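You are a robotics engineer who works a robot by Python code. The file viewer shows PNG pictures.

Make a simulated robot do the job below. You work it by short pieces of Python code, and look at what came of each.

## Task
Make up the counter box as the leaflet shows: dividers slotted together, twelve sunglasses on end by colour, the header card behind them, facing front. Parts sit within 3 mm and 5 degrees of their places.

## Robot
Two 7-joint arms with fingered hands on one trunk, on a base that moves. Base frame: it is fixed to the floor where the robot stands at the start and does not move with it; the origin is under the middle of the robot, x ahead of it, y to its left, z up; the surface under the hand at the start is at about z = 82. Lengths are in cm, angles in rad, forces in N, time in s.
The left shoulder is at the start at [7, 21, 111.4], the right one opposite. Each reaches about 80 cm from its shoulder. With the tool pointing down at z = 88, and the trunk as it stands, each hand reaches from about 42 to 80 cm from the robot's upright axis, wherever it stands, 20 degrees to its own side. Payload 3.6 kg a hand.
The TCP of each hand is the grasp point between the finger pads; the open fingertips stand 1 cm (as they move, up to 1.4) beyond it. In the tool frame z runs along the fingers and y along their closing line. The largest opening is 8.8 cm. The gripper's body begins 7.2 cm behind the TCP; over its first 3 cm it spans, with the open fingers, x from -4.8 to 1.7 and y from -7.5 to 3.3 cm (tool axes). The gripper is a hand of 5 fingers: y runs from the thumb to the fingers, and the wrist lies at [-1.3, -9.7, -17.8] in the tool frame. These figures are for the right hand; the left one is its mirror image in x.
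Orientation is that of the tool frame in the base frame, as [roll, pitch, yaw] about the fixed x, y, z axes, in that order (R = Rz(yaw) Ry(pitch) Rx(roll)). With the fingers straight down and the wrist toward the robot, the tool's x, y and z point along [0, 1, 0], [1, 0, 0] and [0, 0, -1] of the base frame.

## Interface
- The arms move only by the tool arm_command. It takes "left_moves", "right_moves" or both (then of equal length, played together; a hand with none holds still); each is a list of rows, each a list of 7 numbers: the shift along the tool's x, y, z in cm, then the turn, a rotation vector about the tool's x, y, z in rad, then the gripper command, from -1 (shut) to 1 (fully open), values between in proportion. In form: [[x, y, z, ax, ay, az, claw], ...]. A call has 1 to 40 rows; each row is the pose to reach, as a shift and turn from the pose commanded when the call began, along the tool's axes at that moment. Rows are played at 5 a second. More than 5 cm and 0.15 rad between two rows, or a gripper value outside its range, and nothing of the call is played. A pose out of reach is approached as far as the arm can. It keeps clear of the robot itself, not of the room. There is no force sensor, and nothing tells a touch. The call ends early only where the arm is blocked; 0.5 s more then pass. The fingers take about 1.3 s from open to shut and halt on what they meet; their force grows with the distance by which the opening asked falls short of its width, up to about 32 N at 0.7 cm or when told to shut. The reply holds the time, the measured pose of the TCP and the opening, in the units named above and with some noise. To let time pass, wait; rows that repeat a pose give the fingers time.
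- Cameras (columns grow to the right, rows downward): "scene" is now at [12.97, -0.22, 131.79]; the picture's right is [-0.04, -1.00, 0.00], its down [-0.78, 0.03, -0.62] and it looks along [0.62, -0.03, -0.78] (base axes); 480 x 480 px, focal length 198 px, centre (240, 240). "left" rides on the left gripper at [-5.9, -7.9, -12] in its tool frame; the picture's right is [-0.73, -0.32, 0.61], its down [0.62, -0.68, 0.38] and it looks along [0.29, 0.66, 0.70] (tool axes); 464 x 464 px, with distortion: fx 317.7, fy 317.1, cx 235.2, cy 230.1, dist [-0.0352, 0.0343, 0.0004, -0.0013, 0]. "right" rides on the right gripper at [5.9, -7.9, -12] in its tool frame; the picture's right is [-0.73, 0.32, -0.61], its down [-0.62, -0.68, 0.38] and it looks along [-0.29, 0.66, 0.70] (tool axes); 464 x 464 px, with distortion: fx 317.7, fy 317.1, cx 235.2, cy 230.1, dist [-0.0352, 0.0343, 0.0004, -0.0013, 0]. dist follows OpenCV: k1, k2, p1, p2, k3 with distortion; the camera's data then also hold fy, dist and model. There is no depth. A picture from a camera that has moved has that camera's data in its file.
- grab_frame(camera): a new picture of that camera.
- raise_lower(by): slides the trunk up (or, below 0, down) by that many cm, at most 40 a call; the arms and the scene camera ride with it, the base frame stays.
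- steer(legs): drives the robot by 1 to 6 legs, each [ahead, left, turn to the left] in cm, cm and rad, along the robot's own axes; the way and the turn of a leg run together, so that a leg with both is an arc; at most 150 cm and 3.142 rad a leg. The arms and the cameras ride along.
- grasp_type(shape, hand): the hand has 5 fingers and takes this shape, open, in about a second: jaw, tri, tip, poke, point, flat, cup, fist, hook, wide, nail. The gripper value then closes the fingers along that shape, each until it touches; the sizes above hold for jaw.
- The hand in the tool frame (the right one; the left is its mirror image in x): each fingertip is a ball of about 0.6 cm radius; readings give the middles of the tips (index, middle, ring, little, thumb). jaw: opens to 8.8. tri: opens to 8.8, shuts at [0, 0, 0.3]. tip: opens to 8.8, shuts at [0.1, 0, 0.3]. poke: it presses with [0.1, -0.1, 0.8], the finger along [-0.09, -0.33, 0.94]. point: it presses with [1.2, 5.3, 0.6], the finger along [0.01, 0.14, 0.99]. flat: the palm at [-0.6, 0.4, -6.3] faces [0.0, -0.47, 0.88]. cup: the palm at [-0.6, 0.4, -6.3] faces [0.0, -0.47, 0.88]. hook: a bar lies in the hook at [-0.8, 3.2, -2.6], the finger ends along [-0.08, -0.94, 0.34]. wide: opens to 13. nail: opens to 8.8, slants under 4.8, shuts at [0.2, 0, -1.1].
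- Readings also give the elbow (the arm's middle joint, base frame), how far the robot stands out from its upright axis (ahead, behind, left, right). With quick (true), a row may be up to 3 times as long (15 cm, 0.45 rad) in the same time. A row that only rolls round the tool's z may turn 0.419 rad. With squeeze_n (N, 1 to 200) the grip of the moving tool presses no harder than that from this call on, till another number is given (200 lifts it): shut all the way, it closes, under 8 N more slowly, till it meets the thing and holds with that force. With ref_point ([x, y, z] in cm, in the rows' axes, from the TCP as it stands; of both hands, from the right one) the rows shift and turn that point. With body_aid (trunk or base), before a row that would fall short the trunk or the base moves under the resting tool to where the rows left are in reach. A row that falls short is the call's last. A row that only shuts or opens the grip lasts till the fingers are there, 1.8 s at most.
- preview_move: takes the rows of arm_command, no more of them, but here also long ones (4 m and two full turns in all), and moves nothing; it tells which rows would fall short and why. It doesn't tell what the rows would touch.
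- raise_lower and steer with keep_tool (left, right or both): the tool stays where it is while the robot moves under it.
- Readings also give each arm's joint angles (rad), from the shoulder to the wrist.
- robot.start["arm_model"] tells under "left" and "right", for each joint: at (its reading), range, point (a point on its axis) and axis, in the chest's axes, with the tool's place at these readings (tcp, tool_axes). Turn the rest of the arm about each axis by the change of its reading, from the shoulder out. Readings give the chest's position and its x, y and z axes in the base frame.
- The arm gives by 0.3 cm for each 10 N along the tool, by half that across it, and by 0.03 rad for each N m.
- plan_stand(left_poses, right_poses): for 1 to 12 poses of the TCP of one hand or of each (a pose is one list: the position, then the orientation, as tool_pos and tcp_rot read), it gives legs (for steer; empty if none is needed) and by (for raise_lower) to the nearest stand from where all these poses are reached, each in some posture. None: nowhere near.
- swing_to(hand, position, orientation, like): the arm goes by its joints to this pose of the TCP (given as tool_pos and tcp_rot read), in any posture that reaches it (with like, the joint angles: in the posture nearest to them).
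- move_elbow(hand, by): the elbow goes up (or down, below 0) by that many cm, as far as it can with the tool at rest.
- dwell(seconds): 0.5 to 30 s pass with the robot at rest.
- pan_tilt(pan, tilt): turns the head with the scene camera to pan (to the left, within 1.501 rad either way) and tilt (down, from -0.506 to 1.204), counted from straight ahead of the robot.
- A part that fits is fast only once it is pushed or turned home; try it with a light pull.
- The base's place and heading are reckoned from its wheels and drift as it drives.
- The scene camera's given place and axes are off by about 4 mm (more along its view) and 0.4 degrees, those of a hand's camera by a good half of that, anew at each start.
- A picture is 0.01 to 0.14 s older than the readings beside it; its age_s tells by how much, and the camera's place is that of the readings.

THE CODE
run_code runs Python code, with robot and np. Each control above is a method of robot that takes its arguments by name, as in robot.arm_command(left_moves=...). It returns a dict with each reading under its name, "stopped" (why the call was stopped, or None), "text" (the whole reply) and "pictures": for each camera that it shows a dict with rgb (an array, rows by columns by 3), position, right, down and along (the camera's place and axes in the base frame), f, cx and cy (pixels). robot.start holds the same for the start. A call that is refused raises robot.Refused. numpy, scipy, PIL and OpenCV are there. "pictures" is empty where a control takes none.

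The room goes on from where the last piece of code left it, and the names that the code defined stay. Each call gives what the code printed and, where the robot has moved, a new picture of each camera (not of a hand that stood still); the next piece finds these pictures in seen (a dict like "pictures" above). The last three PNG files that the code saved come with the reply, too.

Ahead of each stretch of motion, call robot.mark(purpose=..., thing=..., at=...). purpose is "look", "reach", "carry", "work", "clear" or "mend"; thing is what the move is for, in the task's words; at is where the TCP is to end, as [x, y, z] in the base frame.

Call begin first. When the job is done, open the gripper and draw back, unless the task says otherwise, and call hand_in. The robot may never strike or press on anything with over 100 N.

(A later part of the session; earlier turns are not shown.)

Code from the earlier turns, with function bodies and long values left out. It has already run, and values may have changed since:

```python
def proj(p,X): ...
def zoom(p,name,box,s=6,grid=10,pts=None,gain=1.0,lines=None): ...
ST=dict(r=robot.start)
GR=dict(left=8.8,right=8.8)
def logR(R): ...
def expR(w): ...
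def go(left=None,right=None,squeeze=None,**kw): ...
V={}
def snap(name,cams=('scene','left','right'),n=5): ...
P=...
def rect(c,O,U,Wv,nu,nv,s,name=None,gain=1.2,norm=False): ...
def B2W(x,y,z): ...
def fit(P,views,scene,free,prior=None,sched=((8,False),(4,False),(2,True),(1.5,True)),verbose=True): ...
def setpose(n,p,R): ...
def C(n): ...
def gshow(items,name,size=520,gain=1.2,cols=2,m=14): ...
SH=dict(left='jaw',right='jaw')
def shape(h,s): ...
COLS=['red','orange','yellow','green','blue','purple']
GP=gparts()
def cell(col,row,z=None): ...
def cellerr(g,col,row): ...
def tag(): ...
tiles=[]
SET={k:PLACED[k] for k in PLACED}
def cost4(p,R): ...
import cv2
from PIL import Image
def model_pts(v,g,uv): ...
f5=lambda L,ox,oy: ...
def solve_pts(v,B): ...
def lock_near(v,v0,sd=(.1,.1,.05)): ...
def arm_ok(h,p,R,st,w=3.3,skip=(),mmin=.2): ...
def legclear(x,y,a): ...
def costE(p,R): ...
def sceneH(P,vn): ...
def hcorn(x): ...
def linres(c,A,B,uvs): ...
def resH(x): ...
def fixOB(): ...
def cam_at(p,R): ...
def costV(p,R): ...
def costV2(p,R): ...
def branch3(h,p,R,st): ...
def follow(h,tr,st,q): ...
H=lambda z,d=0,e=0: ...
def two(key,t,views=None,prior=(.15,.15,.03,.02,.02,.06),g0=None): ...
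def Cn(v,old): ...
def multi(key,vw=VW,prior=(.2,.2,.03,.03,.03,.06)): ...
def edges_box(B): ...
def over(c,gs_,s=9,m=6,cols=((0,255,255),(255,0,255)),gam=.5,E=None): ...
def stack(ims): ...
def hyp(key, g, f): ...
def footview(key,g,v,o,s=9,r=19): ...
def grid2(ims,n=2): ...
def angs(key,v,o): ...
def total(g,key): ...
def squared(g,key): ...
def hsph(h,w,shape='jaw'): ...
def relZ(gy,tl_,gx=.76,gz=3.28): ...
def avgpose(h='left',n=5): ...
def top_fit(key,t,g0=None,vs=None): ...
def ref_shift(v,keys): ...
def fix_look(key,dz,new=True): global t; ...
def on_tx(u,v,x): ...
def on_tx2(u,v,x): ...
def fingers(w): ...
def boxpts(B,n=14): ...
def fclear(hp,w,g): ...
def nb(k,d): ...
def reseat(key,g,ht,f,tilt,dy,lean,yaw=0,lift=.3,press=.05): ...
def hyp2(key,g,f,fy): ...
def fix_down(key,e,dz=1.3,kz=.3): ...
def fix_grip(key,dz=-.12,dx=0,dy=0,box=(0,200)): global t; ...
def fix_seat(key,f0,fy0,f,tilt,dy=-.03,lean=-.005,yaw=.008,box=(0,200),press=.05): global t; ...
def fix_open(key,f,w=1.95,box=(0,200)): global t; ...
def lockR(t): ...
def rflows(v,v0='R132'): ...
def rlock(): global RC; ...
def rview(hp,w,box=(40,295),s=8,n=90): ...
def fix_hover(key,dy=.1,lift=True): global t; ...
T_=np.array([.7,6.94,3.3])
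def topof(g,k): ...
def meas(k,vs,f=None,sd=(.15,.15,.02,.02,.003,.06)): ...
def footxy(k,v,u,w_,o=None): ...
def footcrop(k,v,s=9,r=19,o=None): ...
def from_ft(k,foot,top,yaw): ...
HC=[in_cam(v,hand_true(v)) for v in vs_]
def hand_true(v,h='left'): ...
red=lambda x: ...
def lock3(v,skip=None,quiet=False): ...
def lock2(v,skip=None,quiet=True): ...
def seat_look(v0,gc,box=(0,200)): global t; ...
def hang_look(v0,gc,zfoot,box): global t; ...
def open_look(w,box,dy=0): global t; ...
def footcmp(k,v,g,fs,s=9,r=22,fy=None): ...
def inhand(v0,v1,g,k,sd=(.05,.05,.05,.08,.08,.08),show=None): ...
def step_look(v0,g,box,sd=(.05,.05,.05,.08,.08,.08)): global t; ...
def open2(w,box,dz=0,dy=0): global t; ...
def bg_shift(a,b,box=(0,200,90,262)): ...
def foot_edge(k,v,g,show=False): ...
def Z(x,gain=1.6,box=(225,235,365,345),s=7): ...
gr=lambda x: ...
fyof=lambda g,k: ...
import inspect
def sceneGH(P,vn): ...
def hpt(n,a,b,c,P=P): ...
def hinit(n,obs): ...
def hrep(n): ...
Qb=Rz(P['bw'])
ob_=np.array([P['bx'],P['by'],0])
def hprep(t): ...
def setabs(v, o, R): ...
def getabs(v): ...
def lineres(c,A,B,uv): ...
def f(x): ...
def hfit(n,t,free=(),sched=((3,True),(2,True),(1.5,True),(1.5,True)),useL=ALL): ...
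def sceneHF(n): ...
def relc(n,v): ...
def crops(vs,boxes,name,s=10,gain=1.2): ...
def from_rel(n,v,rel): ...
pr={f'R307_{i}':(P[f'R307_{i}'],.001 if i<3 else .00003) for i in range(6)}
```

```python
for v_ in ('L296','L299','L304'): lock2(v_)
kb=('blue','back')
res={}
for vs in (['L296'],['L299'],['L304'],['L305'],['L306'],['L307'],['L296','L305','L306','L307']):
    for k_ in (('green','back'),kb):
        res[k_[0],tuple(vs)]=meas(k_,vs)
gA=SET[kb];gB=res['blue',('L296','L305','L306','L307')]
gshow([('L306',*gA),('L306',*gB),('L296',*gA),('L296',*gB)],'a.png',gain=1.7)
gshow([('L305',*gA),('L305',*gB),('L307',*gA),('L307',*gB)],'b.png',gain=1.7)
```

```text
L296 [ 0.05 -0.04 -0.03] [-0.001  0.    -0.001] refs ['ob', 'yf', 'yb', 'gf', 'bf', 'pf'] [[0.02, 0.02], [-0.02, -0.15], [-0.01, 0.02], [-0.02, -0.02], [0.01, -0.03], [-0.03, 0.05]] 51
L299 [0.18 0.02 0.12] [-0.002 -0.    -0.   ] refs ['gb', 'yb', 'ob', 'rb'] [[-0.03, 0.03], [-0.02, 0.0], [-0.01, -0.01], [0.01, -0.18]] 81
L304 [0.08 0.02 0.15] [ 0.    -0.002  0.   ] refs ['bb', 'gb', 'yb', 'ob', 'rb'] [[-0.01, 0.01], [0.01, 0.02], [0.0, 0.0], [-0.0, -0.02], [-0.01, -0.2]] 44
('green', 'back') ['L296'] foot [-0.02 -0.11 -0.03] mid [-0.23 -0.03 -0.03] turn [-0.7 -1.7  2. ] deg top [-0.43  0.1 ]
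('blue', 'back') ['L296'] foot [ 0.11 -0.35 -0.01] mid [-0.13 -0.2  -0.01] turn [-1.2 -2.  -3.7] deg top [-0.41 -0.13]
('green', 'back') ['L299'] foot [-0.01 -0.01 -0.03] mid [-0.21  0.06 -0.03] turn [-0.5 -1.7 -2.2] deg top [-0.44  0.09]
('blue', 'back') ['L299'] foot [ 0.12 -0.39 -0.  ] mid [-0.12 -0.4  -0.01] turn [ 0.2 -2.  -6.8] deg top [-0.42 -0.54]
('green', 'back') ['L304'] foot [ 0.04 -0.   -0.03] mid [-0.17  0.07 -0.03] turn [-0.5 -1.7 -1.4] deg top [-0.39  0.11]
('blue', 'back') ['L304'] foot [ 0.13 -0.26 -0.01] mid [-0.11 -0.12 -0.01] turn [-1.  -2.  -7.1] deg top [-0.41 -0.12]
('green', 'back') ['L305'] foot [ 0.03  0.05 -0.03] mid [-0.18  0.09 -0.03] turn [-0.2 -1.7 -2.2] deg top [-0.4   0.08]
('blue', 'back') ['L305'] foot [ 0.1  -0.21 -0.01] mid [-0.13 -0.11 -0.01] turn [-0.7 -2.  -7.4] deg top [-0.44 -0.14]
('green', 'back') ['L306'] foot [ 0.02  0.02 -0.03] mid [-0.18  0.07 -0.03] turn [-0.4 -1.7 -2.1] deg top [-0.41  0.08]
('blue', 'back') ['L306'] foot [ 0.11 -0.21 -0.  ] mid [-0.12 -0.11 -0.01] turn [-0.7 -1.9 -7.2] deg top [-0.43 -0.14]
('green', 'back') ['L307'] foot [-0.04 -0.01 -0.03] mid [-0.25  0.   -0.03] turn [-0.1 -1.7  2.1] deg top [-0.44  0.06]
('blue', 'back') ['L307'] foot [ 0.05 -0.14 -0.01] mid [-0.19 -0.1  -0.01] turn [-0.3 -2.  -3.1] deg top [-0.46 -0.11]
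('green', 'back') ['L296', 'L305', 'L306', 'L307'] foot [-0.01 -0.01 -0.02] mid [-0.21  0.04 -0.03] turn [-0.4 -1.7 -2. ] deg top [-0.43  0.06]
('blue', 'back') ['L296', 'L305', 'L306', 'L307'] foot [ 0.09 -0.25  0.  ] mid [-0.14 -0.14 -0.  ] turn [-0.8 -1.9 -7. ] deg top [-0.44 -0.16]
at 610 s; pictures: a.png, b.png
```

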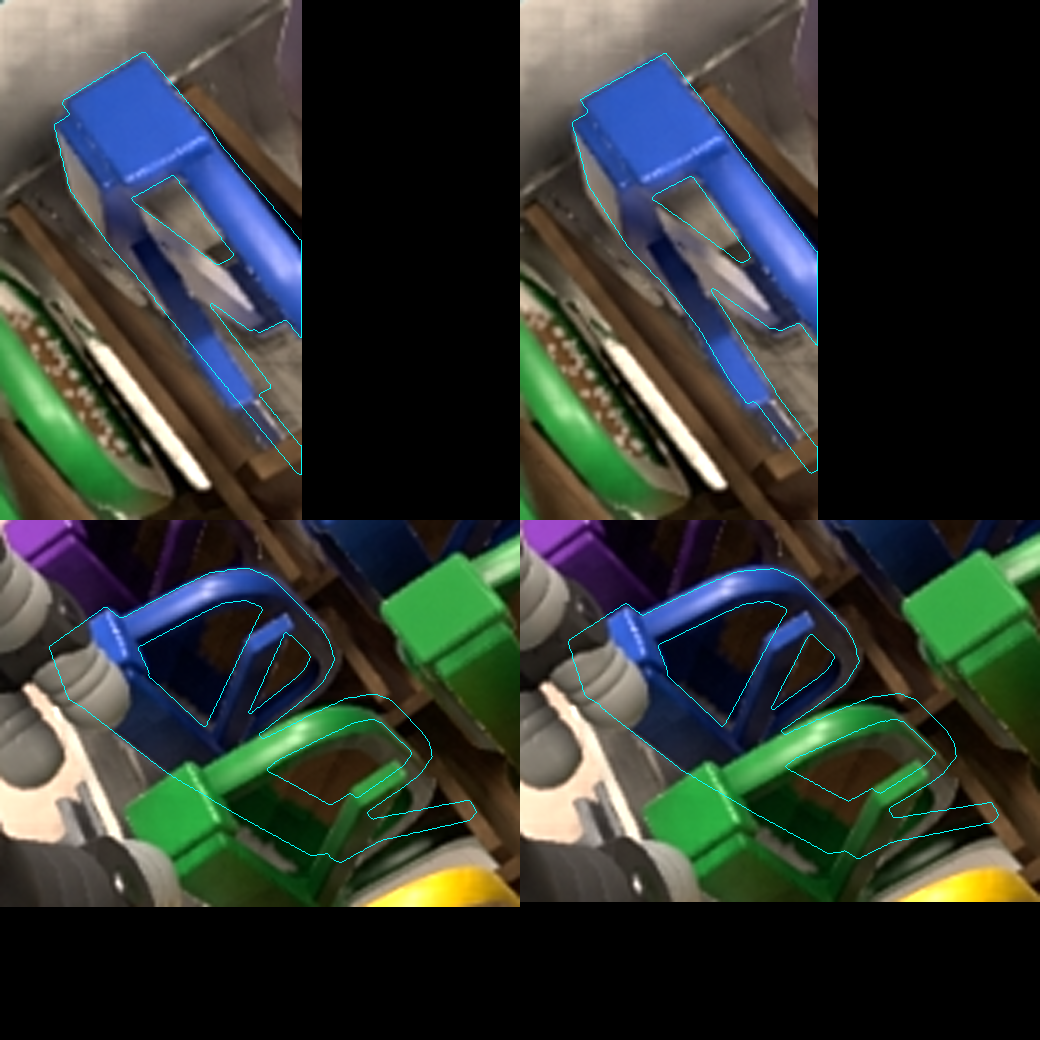

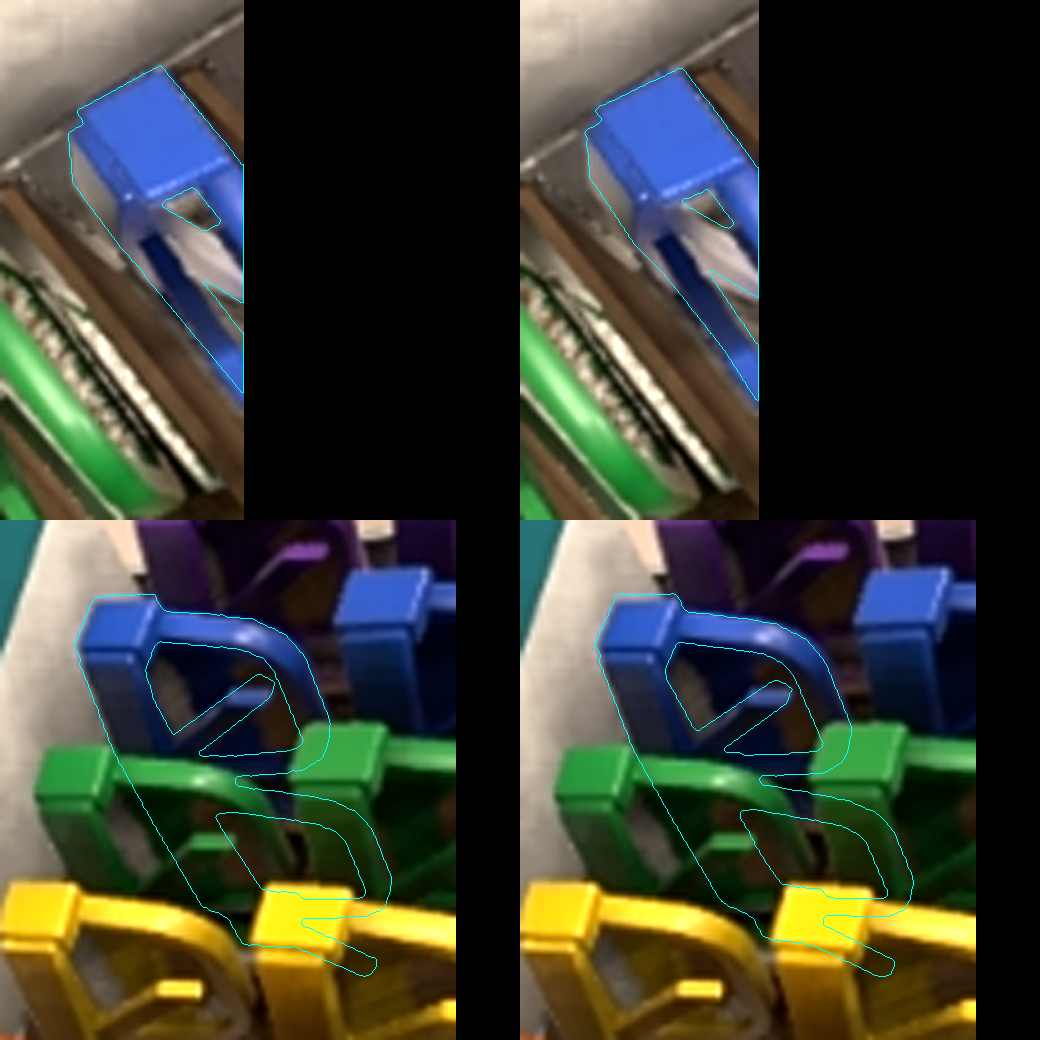

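```python
print(GP); 
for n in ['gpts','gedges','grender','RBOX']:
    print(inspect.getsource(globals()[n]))
print(T_)
def rect(v,g,x0,x1,y0,y1,s=110,gain=1.6,yg=6.94,marks=True):
    # picture of the pair's top plane, on box axes: right = -Y, up = +X
    c=C(v);n=g[1][:,1];p0=g[0]+g[1]@[0,yg,0]
    xs=np.arange(x1,x0,-1/s);ys=np.arange(y1,y0,-1/s);XX,YY=np.meshgrid(xs,ys,indexing='ij')
    W=np.stack([XX,YY,0*XX],-1)@Qb.T+ob_;W[...,2]=p0[2]-((W[...,0]-p0[0])*n[0]+(W[...,1]-p0[1])*n[1])/n[2]
    uv=proj(c,W.reshape(-1,3)).reshape(*XX.shape,2).astype('float32')
    im=np.clip(cv2.remap(c['rgb'].astype('float32'),uv[...,0],uv[...,1],cv2.INTER_CUBIC)*gain,0,255).astype('uint8')
    if marks:
        for i in range(0,im.shape[0],s//2): im[i,::4]=255
        for i in range(0,im.shape[1],s//2): im[::4,i]=255
    return im
tiles=[]
for col in ('orange','yellow','green','blue'):
    Y=(2.5-COLS.index(col))*3.6
    tiles.append(rect('L306',SET[col,'back'],-.5,5,Y-1.7,Y+1.7,s=100))
Image.fromarray(np.hstack(tiles)).save('a.png')
```

```text
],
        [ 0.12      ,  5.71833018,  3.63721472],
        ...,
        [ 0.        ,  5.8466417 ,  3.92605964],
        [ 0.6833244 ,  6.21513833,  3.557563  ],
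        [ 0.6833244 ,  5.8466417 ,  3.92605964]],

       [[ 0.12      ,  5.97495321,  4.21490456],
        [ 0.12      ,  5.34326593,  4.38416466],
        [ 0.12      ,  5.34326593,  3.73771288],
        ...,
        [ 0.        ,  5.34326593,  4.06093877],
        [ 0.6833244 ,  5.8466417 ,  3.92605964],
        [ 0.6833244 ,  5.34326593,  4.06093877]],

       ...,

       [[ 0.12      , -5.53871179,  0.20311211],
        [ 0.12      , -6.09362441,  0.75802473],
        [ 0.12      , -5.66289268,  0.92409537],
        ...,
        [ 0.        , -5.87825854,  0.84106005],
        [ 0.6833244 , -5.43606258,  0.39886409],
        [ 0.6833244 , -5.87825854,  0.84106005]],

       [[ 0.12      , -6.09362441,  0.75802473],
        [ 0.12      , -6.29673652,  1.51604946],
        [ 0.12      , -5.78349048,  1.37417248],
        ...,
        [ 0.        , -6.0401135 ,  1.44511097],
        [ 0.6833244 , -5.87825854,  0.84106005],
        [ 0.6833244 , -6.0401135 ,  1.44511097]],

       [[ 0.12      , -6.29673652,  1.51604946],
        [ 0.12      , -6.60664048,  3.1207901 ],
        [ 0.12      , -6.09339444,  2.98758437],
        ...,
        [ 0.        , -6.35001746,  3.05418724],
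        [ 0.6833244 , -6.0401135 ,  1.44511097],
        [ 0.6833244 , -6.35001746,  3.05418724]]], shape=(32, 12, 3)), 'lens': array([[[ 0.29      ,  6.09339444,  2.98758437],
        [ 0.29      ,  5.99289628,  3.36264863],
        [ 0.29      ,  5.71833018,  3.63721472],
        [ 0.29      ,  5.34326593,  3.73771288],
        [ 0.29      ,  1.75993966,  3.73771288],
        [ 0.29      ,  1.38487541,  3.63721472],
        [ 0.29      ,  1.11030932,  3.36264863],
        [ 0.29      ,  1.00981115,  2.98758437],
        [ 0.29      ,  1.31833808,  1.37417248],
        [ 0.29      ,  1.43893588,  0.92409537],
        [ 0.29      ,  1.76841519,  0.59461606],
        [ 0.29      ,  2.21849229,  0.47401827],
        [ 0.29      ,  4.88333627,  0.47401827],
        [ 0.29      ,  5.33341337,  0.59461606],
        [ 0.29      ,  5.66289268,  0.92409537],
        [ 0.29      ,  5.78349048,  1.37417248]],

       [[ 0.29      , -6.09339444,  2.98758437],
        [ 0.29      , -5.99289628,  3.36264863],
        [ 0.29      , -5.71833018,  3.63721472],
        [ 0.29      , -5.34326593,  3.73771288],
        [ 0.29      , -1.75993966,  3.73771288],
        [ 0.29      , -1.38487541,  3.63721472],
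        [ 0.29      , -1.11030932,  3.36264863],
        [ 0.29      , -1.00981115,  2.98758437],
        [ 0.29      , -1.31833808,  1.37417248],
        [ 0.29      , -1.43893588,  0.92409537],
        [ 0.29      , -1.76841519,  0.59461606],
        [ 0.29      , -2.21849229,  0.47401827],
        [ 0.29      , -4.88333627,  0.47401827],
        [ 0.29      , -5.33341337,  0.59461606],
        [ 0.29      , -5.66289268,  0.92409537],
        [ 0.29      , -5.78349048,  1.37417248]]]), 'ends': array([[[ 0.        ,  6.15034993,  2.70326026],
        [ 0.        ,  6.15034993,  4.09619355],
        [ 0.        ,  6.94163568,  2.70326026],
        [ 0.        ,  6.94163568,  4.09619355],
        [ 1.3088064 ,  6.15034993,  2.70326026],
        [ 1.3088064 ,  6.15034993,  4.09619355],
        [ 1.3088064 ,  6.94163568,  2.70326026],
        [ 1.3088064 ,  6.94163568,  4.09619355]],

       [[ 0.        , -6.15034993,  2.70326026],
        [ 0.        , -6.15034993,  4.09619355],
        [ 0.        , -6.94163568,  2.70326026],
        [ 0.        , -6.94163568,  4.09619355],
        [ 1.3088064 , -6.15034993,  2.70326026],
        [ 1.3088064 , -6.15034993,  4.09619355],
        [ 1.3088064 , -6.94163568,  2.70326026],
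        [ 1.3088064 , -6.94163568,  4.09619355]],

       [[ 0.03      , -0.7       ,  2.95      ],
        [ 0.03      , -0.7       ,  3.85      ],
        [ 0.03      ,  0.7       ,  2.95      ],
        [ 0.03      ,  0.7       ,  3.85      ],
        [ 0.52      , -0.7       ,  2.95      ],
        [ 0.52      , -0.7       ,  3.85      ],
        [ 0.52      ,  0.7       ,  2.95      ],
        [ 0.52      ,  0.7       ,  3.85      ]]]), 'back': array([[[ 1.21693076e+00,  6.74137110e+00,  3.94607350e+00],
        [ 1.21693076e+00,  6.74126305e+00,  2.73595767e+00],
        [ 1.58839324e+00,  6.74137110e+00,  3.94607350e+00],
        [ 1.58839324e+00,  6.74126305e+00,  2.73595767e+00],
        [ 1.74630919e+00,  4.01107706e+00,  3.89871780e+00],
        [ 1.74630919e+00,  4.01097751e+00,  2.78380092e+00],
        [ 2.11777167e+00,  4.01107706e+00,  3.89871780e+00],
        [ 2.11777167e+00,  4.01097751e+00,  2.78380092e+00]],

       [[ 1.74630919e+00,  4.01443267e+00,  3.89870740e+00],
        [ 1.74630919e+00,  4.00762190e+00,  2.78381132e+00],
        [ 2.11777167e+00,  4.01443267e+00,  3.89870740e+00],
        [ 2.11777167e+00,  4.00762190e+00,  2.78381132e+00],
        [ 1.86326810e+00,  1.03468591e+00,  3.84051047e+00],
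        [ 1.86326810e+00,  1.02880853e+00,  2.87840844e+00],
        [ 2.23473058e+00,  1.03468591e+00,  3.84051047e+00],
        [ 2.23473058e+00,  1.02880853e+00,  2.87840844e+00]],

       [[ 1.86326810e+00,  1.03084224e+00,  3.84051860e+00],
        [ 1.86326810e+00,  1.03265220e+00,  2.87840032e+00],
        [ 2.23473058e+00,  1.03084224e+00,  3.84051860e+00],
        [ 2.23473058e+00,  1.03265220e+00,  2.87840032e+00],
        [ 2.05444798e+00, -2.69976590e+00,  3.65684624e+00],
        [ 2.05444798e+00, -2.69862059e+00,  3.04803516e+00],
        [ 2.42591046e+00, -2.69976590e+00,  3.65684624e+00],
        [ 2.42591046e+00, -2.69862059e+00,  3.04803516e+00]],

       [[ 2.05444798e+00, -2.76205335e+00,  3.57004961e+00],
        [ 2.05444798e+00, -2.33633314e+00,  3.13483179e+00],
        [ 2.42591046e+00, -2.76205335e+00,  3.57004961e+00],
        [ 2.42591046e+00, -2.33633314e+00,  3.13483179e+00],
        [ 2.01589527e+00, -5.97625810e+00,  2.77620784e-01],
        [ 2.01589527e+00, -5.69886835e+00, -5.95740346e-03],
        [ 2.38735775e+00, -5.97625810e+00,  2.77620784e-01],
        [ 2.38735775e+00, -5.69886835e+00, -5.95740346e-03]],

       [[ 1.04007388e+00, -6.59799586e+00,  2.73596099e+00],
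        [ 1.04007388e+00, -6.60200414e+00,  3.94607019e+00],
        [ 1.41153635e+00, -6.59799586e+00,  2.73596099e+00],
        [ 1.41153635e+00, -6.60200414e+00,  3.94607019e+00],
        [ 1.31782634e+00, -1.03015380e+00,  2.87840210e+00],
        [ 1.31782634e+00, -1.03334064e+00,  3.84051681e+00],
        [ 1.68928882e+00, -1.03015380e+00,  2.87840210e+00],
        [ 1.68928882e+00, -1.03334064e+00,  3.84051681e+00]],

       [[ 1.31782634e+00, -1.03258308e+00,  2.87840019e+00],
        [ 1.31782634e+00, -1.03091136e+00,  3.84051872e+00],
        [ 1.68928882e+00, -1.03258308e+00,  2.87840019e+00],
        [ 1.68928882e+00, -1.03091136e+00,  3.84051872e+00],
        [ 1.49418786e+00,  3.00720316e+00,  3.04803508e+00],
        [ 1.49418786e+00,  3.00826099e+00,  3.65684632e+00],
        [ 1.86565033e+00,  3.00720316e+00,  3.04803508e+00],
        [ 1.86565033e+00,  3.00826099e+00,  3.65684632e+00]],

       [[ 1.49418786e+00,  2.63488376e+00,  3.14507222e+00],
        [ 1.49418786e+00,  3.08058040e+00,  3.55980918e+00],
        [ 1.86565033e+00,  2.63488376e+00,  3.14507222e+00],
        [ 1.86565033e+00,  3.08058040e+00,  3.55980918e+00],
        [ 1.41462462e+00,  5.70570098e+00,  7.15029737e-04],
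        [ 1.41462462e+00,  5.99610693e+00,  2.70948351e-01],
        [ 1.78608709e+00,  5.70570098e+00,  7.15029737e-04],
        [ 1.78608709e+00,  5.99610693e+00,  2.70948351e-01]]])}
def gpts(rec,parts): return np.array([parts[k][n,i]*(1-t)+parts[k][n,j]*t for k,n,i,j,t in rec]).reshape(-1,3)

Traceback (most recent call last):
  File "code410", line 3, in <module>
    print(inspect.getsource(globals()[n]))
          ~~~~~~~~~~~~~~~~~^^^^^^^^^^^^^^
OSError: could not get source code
at 610 s; pictures: none, as the robot has not moved
```

```python
def rect(v,g,x0,x1,y0,y1,s=110,gain=1.6,yg=6.94,marks=True):
    # picture of the pair's top plane, on box axes: right = -Y, up = +X
    c=C(v);n=g[1][:,1];p0=g[0]+g[1]@[0,yg,0]
    xs=np.arange(x1,x0,-1/s);ys=np.arange(y1,y0,-1/s);XX,YY=np.meshgrid(xs,ys,indexing='ij')
    W=np.stack([XX,YY,0*XX],-1)@Qb.T+ob_;W[...,2]=p0[2]-((W[...,0]-p0[0])*n[0]+(W[...,1]-p0[1])*n[1])/n[2]
    uv=proj(c,W.reshape(-1,3)).reshape(*XX.shape,2).astype('float32')
    im=np.clip(cv2.remap(c['rgb'].astype('float32'),uv[...,0],uv[...,1],cv2.INTER_CUBIC)*gain,0,255).astype('uint8')
    if marks:
        for i in range(0,im.shape[0],s//2): im[i,::6]=255
        for i in range(0,im.shape[1],s//2): im[::6,i]=255
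    return im
def rects(v,row,cols,name,s=100,gain=1.6):
    x0=-.5 if row=='back' else -5.9
    Image.fromarray(np.hstack([rect(v,SET[col,row],x0,x0+5.5,(2.5-COLS.index(col))*3.6-1.8,(2.5-COLS.index(col))*3.6+1.6,s=s,gain=gain) for col in cols])).save(name)
rects('L306','back',('yellow','green','blue'),'a.png',120)
rects('L299','back',('red','orange','yellow','green'),'b.png',100,1.3)
rects('L307','back',('yellow','green','blue','purple'),'c.png',100,1.3)
```

```text
at 610 s; pictures: a.png, b.png, c.png
```

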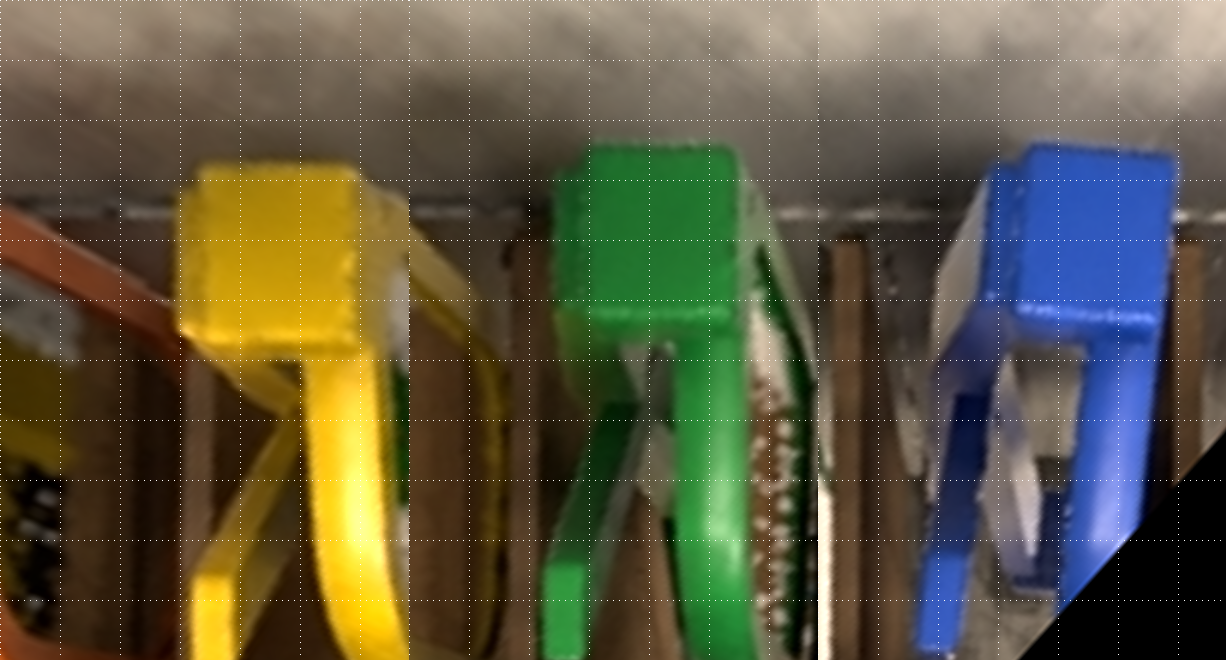

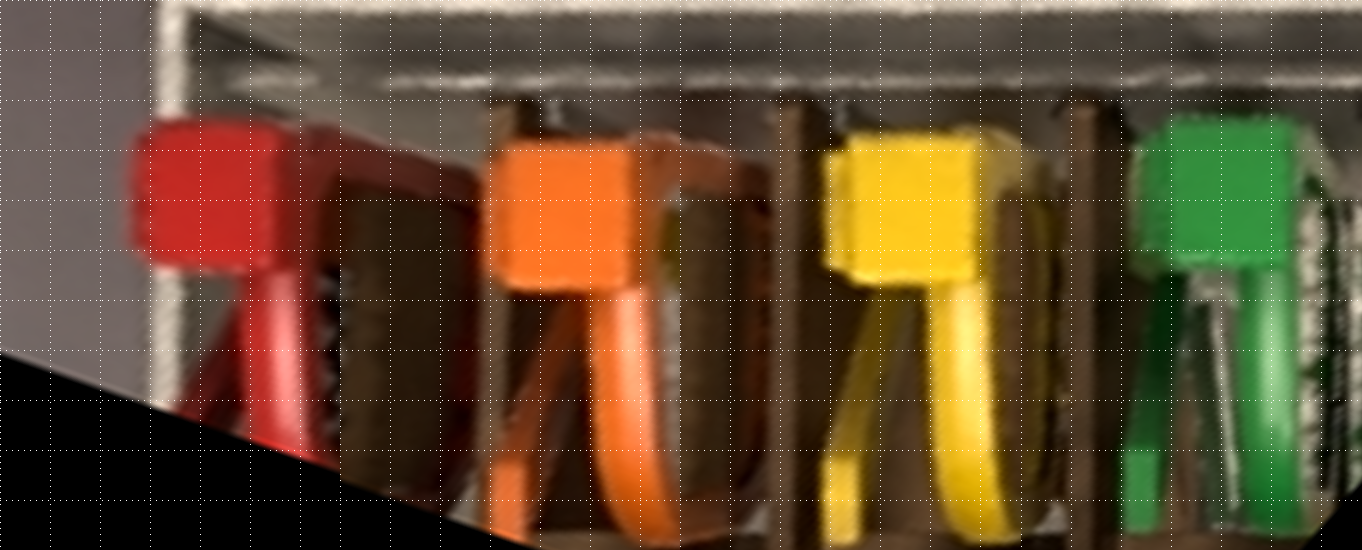

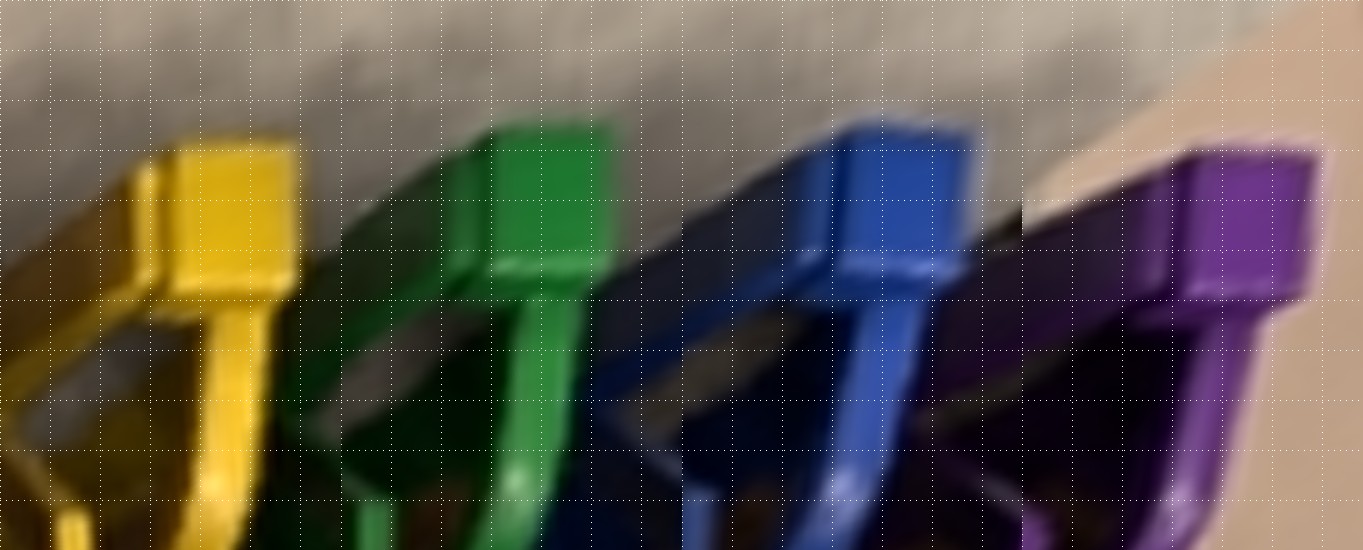

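```python
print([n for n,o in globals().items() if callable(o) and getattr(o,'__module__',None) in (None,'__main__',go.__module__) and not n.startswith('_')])
for n in ('G','GS','GPAR','G0'):
    if n in globals(): print(n,globals()[n] if isinstance(globals()[n],dict) else type(globals()[n]))
print({k:v.shape for k,v in GP.items()})
print([ (v,(Qb.T@(C(v)['position']-ob_)).round(0).tolist()) for v in V if v[0]=='L' and v[1:].isdigit() and 270<=int(v[1:])<=296])
```

```text
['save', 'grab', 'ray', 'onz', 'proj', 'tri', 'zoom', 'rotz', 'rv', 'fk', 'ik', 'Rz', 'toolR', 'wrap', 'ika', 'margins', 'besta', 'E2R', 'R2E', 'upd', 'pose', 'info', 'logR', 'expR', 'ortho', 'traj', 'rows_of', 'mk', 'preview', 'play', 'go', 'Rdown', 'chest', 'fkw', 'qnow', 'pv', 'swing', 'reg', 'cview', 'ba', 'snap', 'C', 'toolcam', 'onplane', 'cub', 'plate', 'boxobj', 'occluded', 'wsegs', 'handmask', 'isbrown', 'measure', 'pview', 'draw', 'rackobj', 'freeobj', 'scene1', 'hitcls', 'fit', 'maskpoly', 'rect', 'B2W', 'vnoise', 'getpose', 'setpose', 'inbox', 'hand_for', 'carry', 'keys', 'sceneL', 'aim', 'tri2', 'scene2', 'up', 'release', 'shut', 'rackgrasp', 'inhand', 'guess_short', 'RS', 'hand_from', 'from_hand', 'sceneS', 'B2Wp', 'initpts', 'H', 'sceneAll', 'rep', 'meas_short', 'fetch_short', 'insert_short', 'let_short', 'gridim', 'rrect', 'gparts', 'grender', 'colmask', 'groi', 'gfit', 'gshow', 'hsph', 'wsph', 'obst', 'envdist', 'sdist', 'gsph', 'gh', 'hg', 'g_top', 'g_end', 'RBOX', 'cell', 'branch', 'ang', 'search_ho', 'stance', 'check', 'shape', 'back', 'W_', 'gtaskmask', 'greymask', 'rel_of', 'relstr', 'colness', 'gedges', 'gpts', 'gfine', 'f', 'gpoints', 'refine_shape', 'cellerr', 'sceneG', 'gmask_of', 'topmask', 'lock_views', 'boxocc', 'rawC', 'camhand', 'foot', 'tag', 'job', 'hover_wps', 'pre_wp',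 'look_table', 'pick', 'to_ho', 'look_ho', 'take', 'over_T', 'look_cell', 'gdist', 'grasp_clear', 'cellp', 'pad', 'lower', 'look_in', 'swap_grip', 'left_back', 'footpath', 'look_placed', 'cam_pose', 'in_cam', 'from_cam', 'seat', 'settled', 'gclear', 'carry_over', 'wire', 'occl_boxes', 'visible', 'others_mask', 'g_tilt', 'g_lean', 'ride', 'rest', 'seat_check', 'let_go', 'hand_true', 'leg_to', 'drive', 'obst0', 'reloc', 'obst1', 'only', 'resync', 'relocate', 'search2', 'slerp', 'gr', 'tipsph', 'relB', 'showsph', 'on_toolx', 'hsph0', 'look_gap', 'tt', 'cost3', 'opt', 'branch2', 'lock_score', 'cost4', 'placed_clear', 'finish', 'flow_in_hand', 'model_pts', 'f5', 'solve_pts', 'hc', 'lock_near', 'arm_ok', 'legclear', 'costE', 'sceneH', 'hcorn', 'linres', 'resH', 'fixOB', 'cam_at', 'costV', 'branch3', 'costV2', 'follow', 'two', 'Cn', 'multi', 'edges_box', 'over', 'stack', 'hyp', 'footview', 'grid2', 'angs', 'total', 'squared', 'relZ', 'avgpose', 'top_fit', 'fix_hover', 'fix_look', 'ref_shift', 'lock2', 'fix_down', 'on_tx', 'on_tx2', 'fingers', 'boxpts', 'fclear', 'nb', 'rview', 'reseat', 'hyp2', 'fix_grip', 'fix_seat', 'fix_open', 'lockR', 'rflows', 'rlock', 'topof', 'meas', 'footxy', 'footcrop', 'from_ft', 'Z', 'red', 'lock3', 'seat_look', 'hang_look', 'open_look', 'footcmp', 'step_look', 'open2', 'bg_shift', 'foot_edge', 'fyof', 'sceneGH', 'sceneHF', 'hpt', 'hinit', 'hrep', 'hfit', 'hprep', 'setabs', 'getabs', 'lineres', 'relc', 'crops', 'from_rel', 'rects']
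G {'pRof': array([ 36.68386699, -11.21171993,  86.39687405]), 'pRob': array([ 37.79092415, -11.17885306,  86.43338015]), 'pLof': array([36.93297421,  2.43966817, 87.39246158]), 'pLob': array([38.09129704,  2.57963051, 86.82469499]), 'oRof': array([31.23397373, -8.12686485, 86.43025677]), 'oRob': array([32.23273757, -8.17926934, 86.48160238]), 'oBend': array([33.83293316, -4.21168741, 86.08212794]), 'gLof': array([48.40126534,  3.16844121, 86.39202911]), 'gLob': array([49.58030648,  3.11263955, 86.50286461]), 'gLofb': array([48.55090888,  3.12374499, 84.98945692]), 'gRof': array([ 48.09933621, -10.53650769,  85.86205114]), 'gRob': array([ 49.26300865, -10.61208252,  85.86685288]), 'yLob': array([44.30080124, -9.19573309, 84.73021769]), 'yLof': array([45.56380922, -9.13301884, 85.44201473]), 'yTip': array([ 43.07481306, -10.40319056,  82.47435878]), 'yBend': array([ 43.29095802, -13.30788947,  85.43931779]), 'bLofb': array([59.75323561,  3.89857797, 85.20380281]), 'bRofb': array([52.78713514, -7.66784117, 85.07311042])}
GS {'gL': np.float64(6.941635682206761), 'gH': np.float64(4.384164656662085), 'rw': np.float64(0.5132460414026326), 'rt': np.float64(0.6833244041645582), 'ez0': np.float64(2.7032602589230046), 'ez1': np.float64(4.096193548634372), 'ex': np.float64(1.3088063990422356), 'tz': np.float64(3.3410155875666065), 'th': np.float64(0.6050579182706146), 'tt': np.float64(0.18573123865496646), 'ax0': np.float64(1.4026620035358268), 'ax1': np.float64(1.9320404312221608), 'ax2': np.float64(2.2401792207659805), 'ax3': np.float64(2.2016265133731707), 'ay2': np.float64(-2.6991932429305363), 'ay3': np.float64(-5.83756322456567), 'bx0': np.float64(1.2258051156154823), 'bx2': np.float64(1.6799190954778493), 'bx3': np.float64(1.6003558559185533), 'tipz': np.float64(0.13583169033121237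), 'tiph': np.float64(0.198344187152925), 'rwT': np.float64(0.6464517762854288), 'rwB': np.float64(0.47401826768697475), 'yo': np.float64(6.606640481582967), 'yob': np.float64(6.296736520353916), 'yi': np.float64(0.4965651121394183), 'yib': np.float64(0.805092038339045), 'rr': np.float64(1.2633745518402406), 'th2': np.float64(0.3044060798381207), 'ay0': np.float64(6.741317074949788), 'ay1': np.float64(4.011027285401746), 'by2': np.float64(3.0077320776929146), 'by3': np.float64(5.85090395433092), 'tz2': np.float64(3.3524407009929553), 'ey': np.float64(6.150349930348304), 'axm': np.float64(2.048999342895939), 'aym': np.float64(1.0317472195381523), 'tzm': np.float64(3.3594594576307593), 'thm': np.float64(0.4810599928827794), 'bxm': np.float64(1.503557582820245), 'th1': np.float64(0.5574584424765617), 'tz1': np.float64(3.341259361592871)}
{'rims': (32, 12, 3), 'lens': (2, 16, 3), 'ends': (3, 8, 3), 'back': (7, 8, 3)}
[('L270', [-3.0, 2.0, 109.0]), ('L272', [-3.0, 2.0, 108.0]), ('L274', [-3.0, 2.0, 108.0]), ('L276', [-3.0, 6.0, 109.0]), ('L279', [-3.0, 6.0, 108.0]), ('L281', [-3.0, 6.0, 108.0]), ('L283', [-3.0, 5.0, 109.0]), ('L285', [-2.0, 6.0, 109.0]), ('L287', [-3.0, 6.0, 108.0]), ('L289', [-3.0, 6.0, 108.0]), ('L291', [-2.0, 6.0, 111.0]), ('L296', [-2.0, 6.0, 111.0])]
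at 610 s; pictures: none, as the robot has not moved
```

```python
def gcrop(v,g,pt,r=1.0,n=200,gain=1.5,plane=None):
    # patch of the plane y=pt[1] of the pair's own frame, round pt; up = +z_g, right = -x_g
    c=C(v);a=np.linspace(r,-r,n);ZZ,XX=np.meshgrid(a,a,indexing='ij')
    L=np.stack([pt[0]+XX,pt[1]+0*XX,pt[2]+ZZ],-1)
    if plane is not None: L[...,1]+=plane*ZZ
    uv=proj(c,L.reshape(-1,3)@g[1].T+g[0]).reshape(n,n,2).astype('float32')
    return cv2.remap(c['rgb'].astype('float32'),uv[...,0],uv[...,1],cv2.INTER_CUBIC)*gain
def tile(rows,name):
    out=[]
    for r in rows:
        o=[]
        for im in r:
            im=np.clip(im,0,255).astype('uint8').copy();n=im.shape[0];im[n//2,::4]=255;im[::4,n//2]=255;im[0]=0;im[:,0]=0;o.append(im)
        out.append(np.hstack(o))
    Image.fromarray(np.vstack(out)).save(name)
def withyaw(g,k,deg):
    # same hinge top, the given turn about the vertical
    c=cell(*k);w=Qb.T@logR(g[1]@c[1].T);w[2]=np.radians(deg);R=expR(Qb@w)@c[1];top=g[0]+g[1]@HC;return top-R@HC,R
HC=np.array([.654,6.94,3.40])
gg=withyaw(meas(('green','back'),['L296','L305','L306','L307']),('green','back'),-.3)
gy=withyaw(meas(('yellow','back'),['L296','L305','L306','L307']),('yellow','back'),.5)
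vs=['L306','L305','L299','L296','L307']
tile([[gcrop(v,g_,pt) for v in vs] for g_ in (gg,gy) for pt in (HC,[1.6,5.85,.4])],'a.png')
```

```text
('green', 'back') ['L296', 'L305', 'L306', 'L307'] foot [-0.01 -0.01 -0.02] mid [-0.21  0.04 -0.03] turn [-0.4 -1.7 -2. ] deg top [-0.43  0.06]
('yellow', 'back') ['L296', 'L305', 'L306', 'L307'] foot [ 0.26 -0.15 -0.01] mid [-0.17 -0.18 -0.02] turn [ 0.2 -3.6 -0.6] deg top [-0.62 -0.21]
at 610 s; pictures: a.png
```

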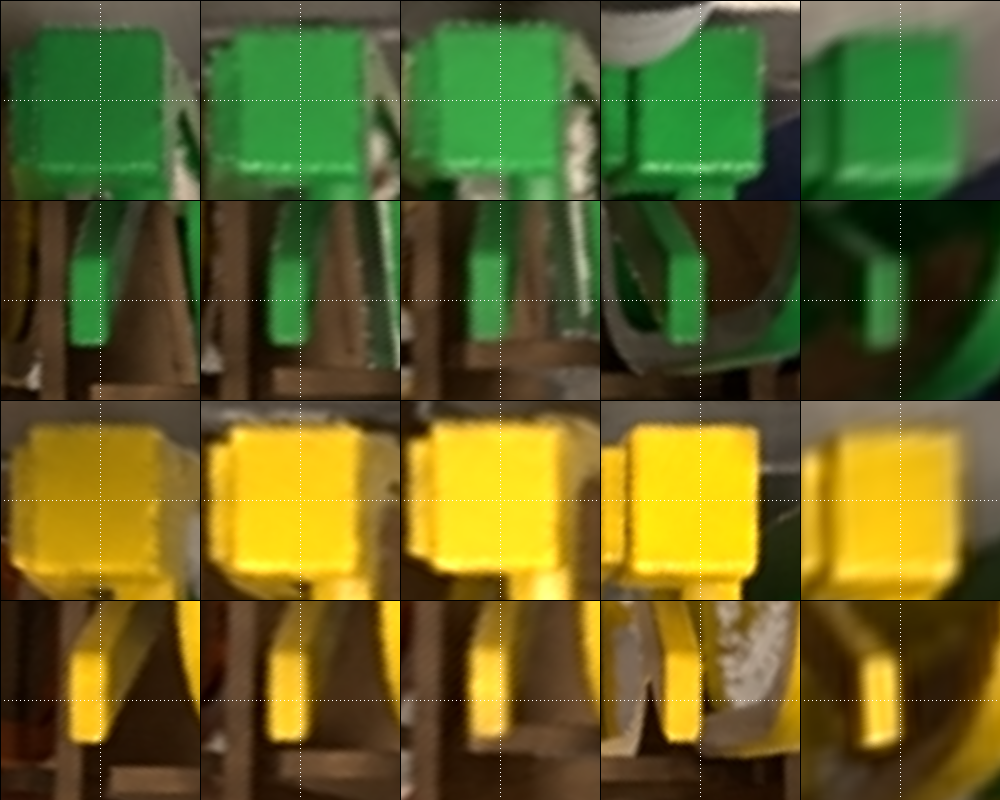

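```python
TP=np.array([1.73,5.79,.4])
G0_={}
for k_ in SET:
    vs=['L307']+(['L296'] if k_ not in(('blue','back'),('red','back'),('red','front'),('orange','front'),('green','back')) else [])+(['L306'] if k_[1]=='back' and k_[0]!='purple' else [])
    G0_[k_]=withyaw(meas(k_,vs),k_,0)
for row,nm in (('back','a.png'),('front','b.png')):
    tile([[gcrop(v,G0_[col,row],pt,gain={'purple':2.2,'blue':1.8}.get(col,1.3)) for col in COLS] for v in ('L296','L307','L306') for pt in (HC,TP)][:6 if row=='back' else 4],nm)
```

```text
('orange', 'back') ['L307', 'L296', 'L306'] foot [ 0.37 -0.18 -0.03] mid [-0.14 -0.13 -0.05] turn [-0.3 -4.2 -2.1] deg top [-0.67 -0.12]
('yellow', 'back') ['L307', 'L296', 'L306'] foot [ 0.25 -0.16 -0.02] mid [-0.19 -0.18 -0.03] turn [ 0.2 -3.6  0.4] deg top [-0.62 -0.2 ]
('green', 'back') ['L307', 'L306'] foot [-0.02 -0.01 -0.02] mid [-0.22  0.04 -0.03] turn [-0.4 -1.7 -2.1] deg top [-0.44  0.05]
('blue', 'back') ['L307', 'L306'] foot [ 0.1  -0.11  0.  ] mid [-0.14 -0.08 -0.  ] turn [-0.2 -1.9 -6.9] deg top [-0.44 -0.17]
('purple', 'back') ['L307', 'L296'] foot [ 0.06 -0.11 -0.03] mid [-0.27 -0.1  -0.04] turn [ 0.  -2.7 -4. ] deg top [-0.64 -0.17]
('red', 'back') ['L307', 'L306'] foot [ 0.01 -0.04 -0.03] mid [-0.26 -0.01 -0.04] turn [-0.2 -2.3  0.5] deg top [-0.54  0.02]
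('red', 'front') ['L307'] foot [ 0.08 -0.02 -0.02] mid [-0.17 -0.01 -0.02] turn [-0.1 -2.1  2.8] deg top [-0.41  0.05]
('orange', 'front') ['L307'] foot [ 0.43 -0.01 -0.02] mid [-0.07 -0.01 -0.04] turn [-0.  -4.2  0.8] deg top [-0.57  0.  ]
('yellow', 'front') ['L307', 'L296'] foot [ 0.12 -0.05 -0.05] mid [-0.22 -0.05 -0.05] turn [ 0.1 -2.8 -0.8] deg top [-0.57 -0.07]
('green', 'front') ['L307', 'L296'] foot [-0.01 -0.13 -0.02] mid [-0.24 -0.06 -0.02] turn [-0.5 -1.9 -1.3] deg top [-0.48 -0.02]
('blue', 'front') ['L307', 'L296'] foot [ 0.07 -0.25 -0.03] mid [-0.22 -0.09 -0.04] turn [-1.3 -2.4 -2.5] deg top [-0.52  0.03]
('purple', 'front') ['L307', 'L296'] foot [ 0.16 -0.12 -0.01] mid [-0.21 -0.07 -0.02] turn [-0.4 -3.  -2.8] deg top [-0.6  -0.07]
at 610 s; pictures: a.png, b.png
```

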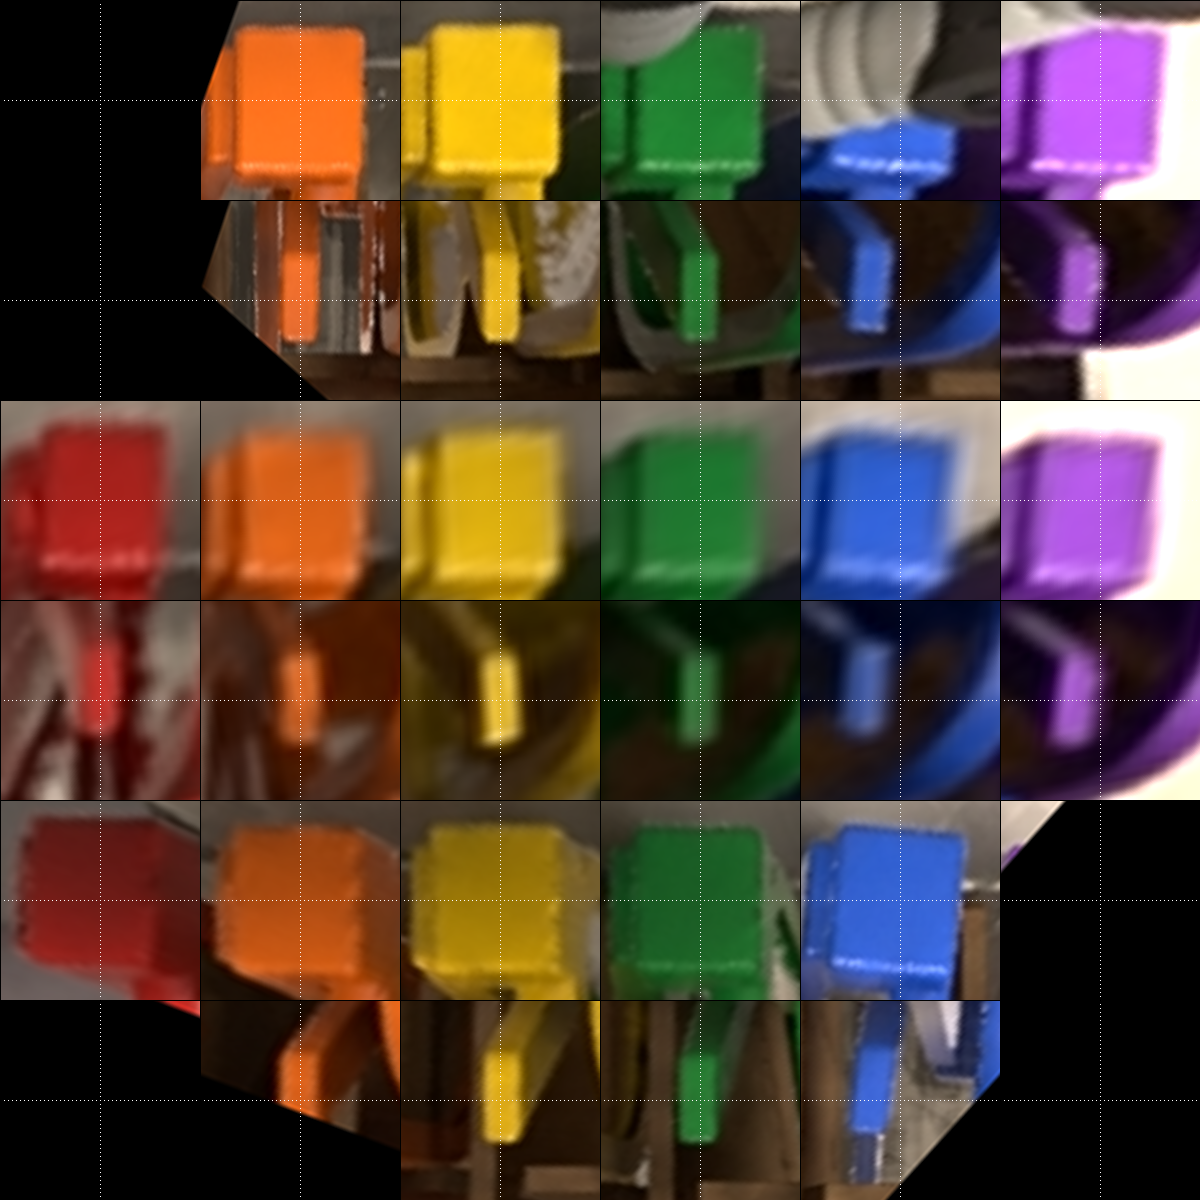

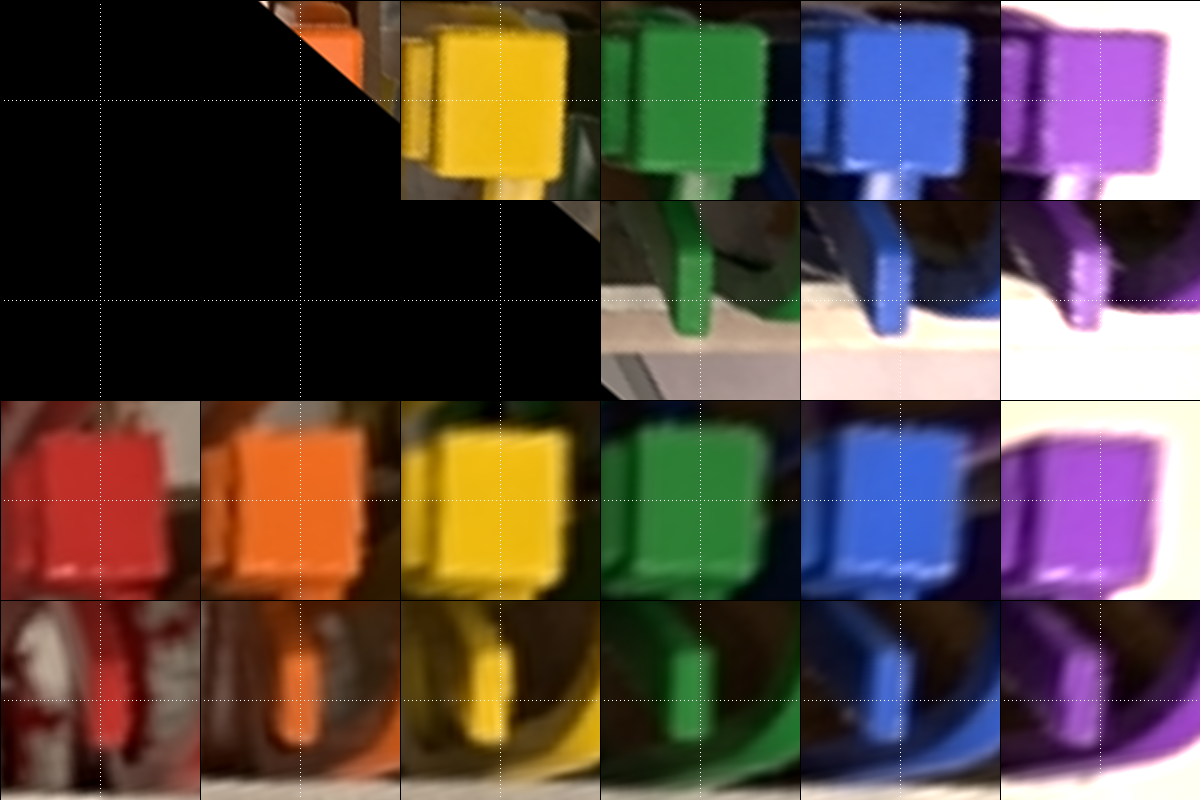

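```python
robot.mark(purpose='mend',thing='blue and purple sunglasses in the back row',at=[37.5,18.3,95.3])
shape('left','poke')
print(np.round(ST['r']['left_fingertips'],2),ST['r']['left_width'],GR,SH)
t=tag();snap(t,('scene','left'));print(t)
zoom(C('S'+t),'s.png',(110,185,250,290),7,grid=0,gain=1.8)
zoom(C('L'+t),'l.png',(0,120,340,464),3,grid=20,gain=1.5)
```

```text
left [[-0.16, 0.42, 0.46], [0.61, -0.3, -3.67], [2.12, -0.6, -4.46], [3.28, -0.65, -4.67], [-0.93, 0.01, -3.29]] 0.01
[[-0.16  0.42  0.46]
 [ 0.61 -0.3  -3.67]
 [ 2.12 -0.6  -4.46]
 [ 3.28 -0.65 -4.67]
 [-0.93  0.01 -3.29]] 0.01 {'left': 8.8, 'right': 3.2} {'left': 'poke', 'right': 'tri'}
308
at 612 s; pictures: scene, left, s.png, l.png
```

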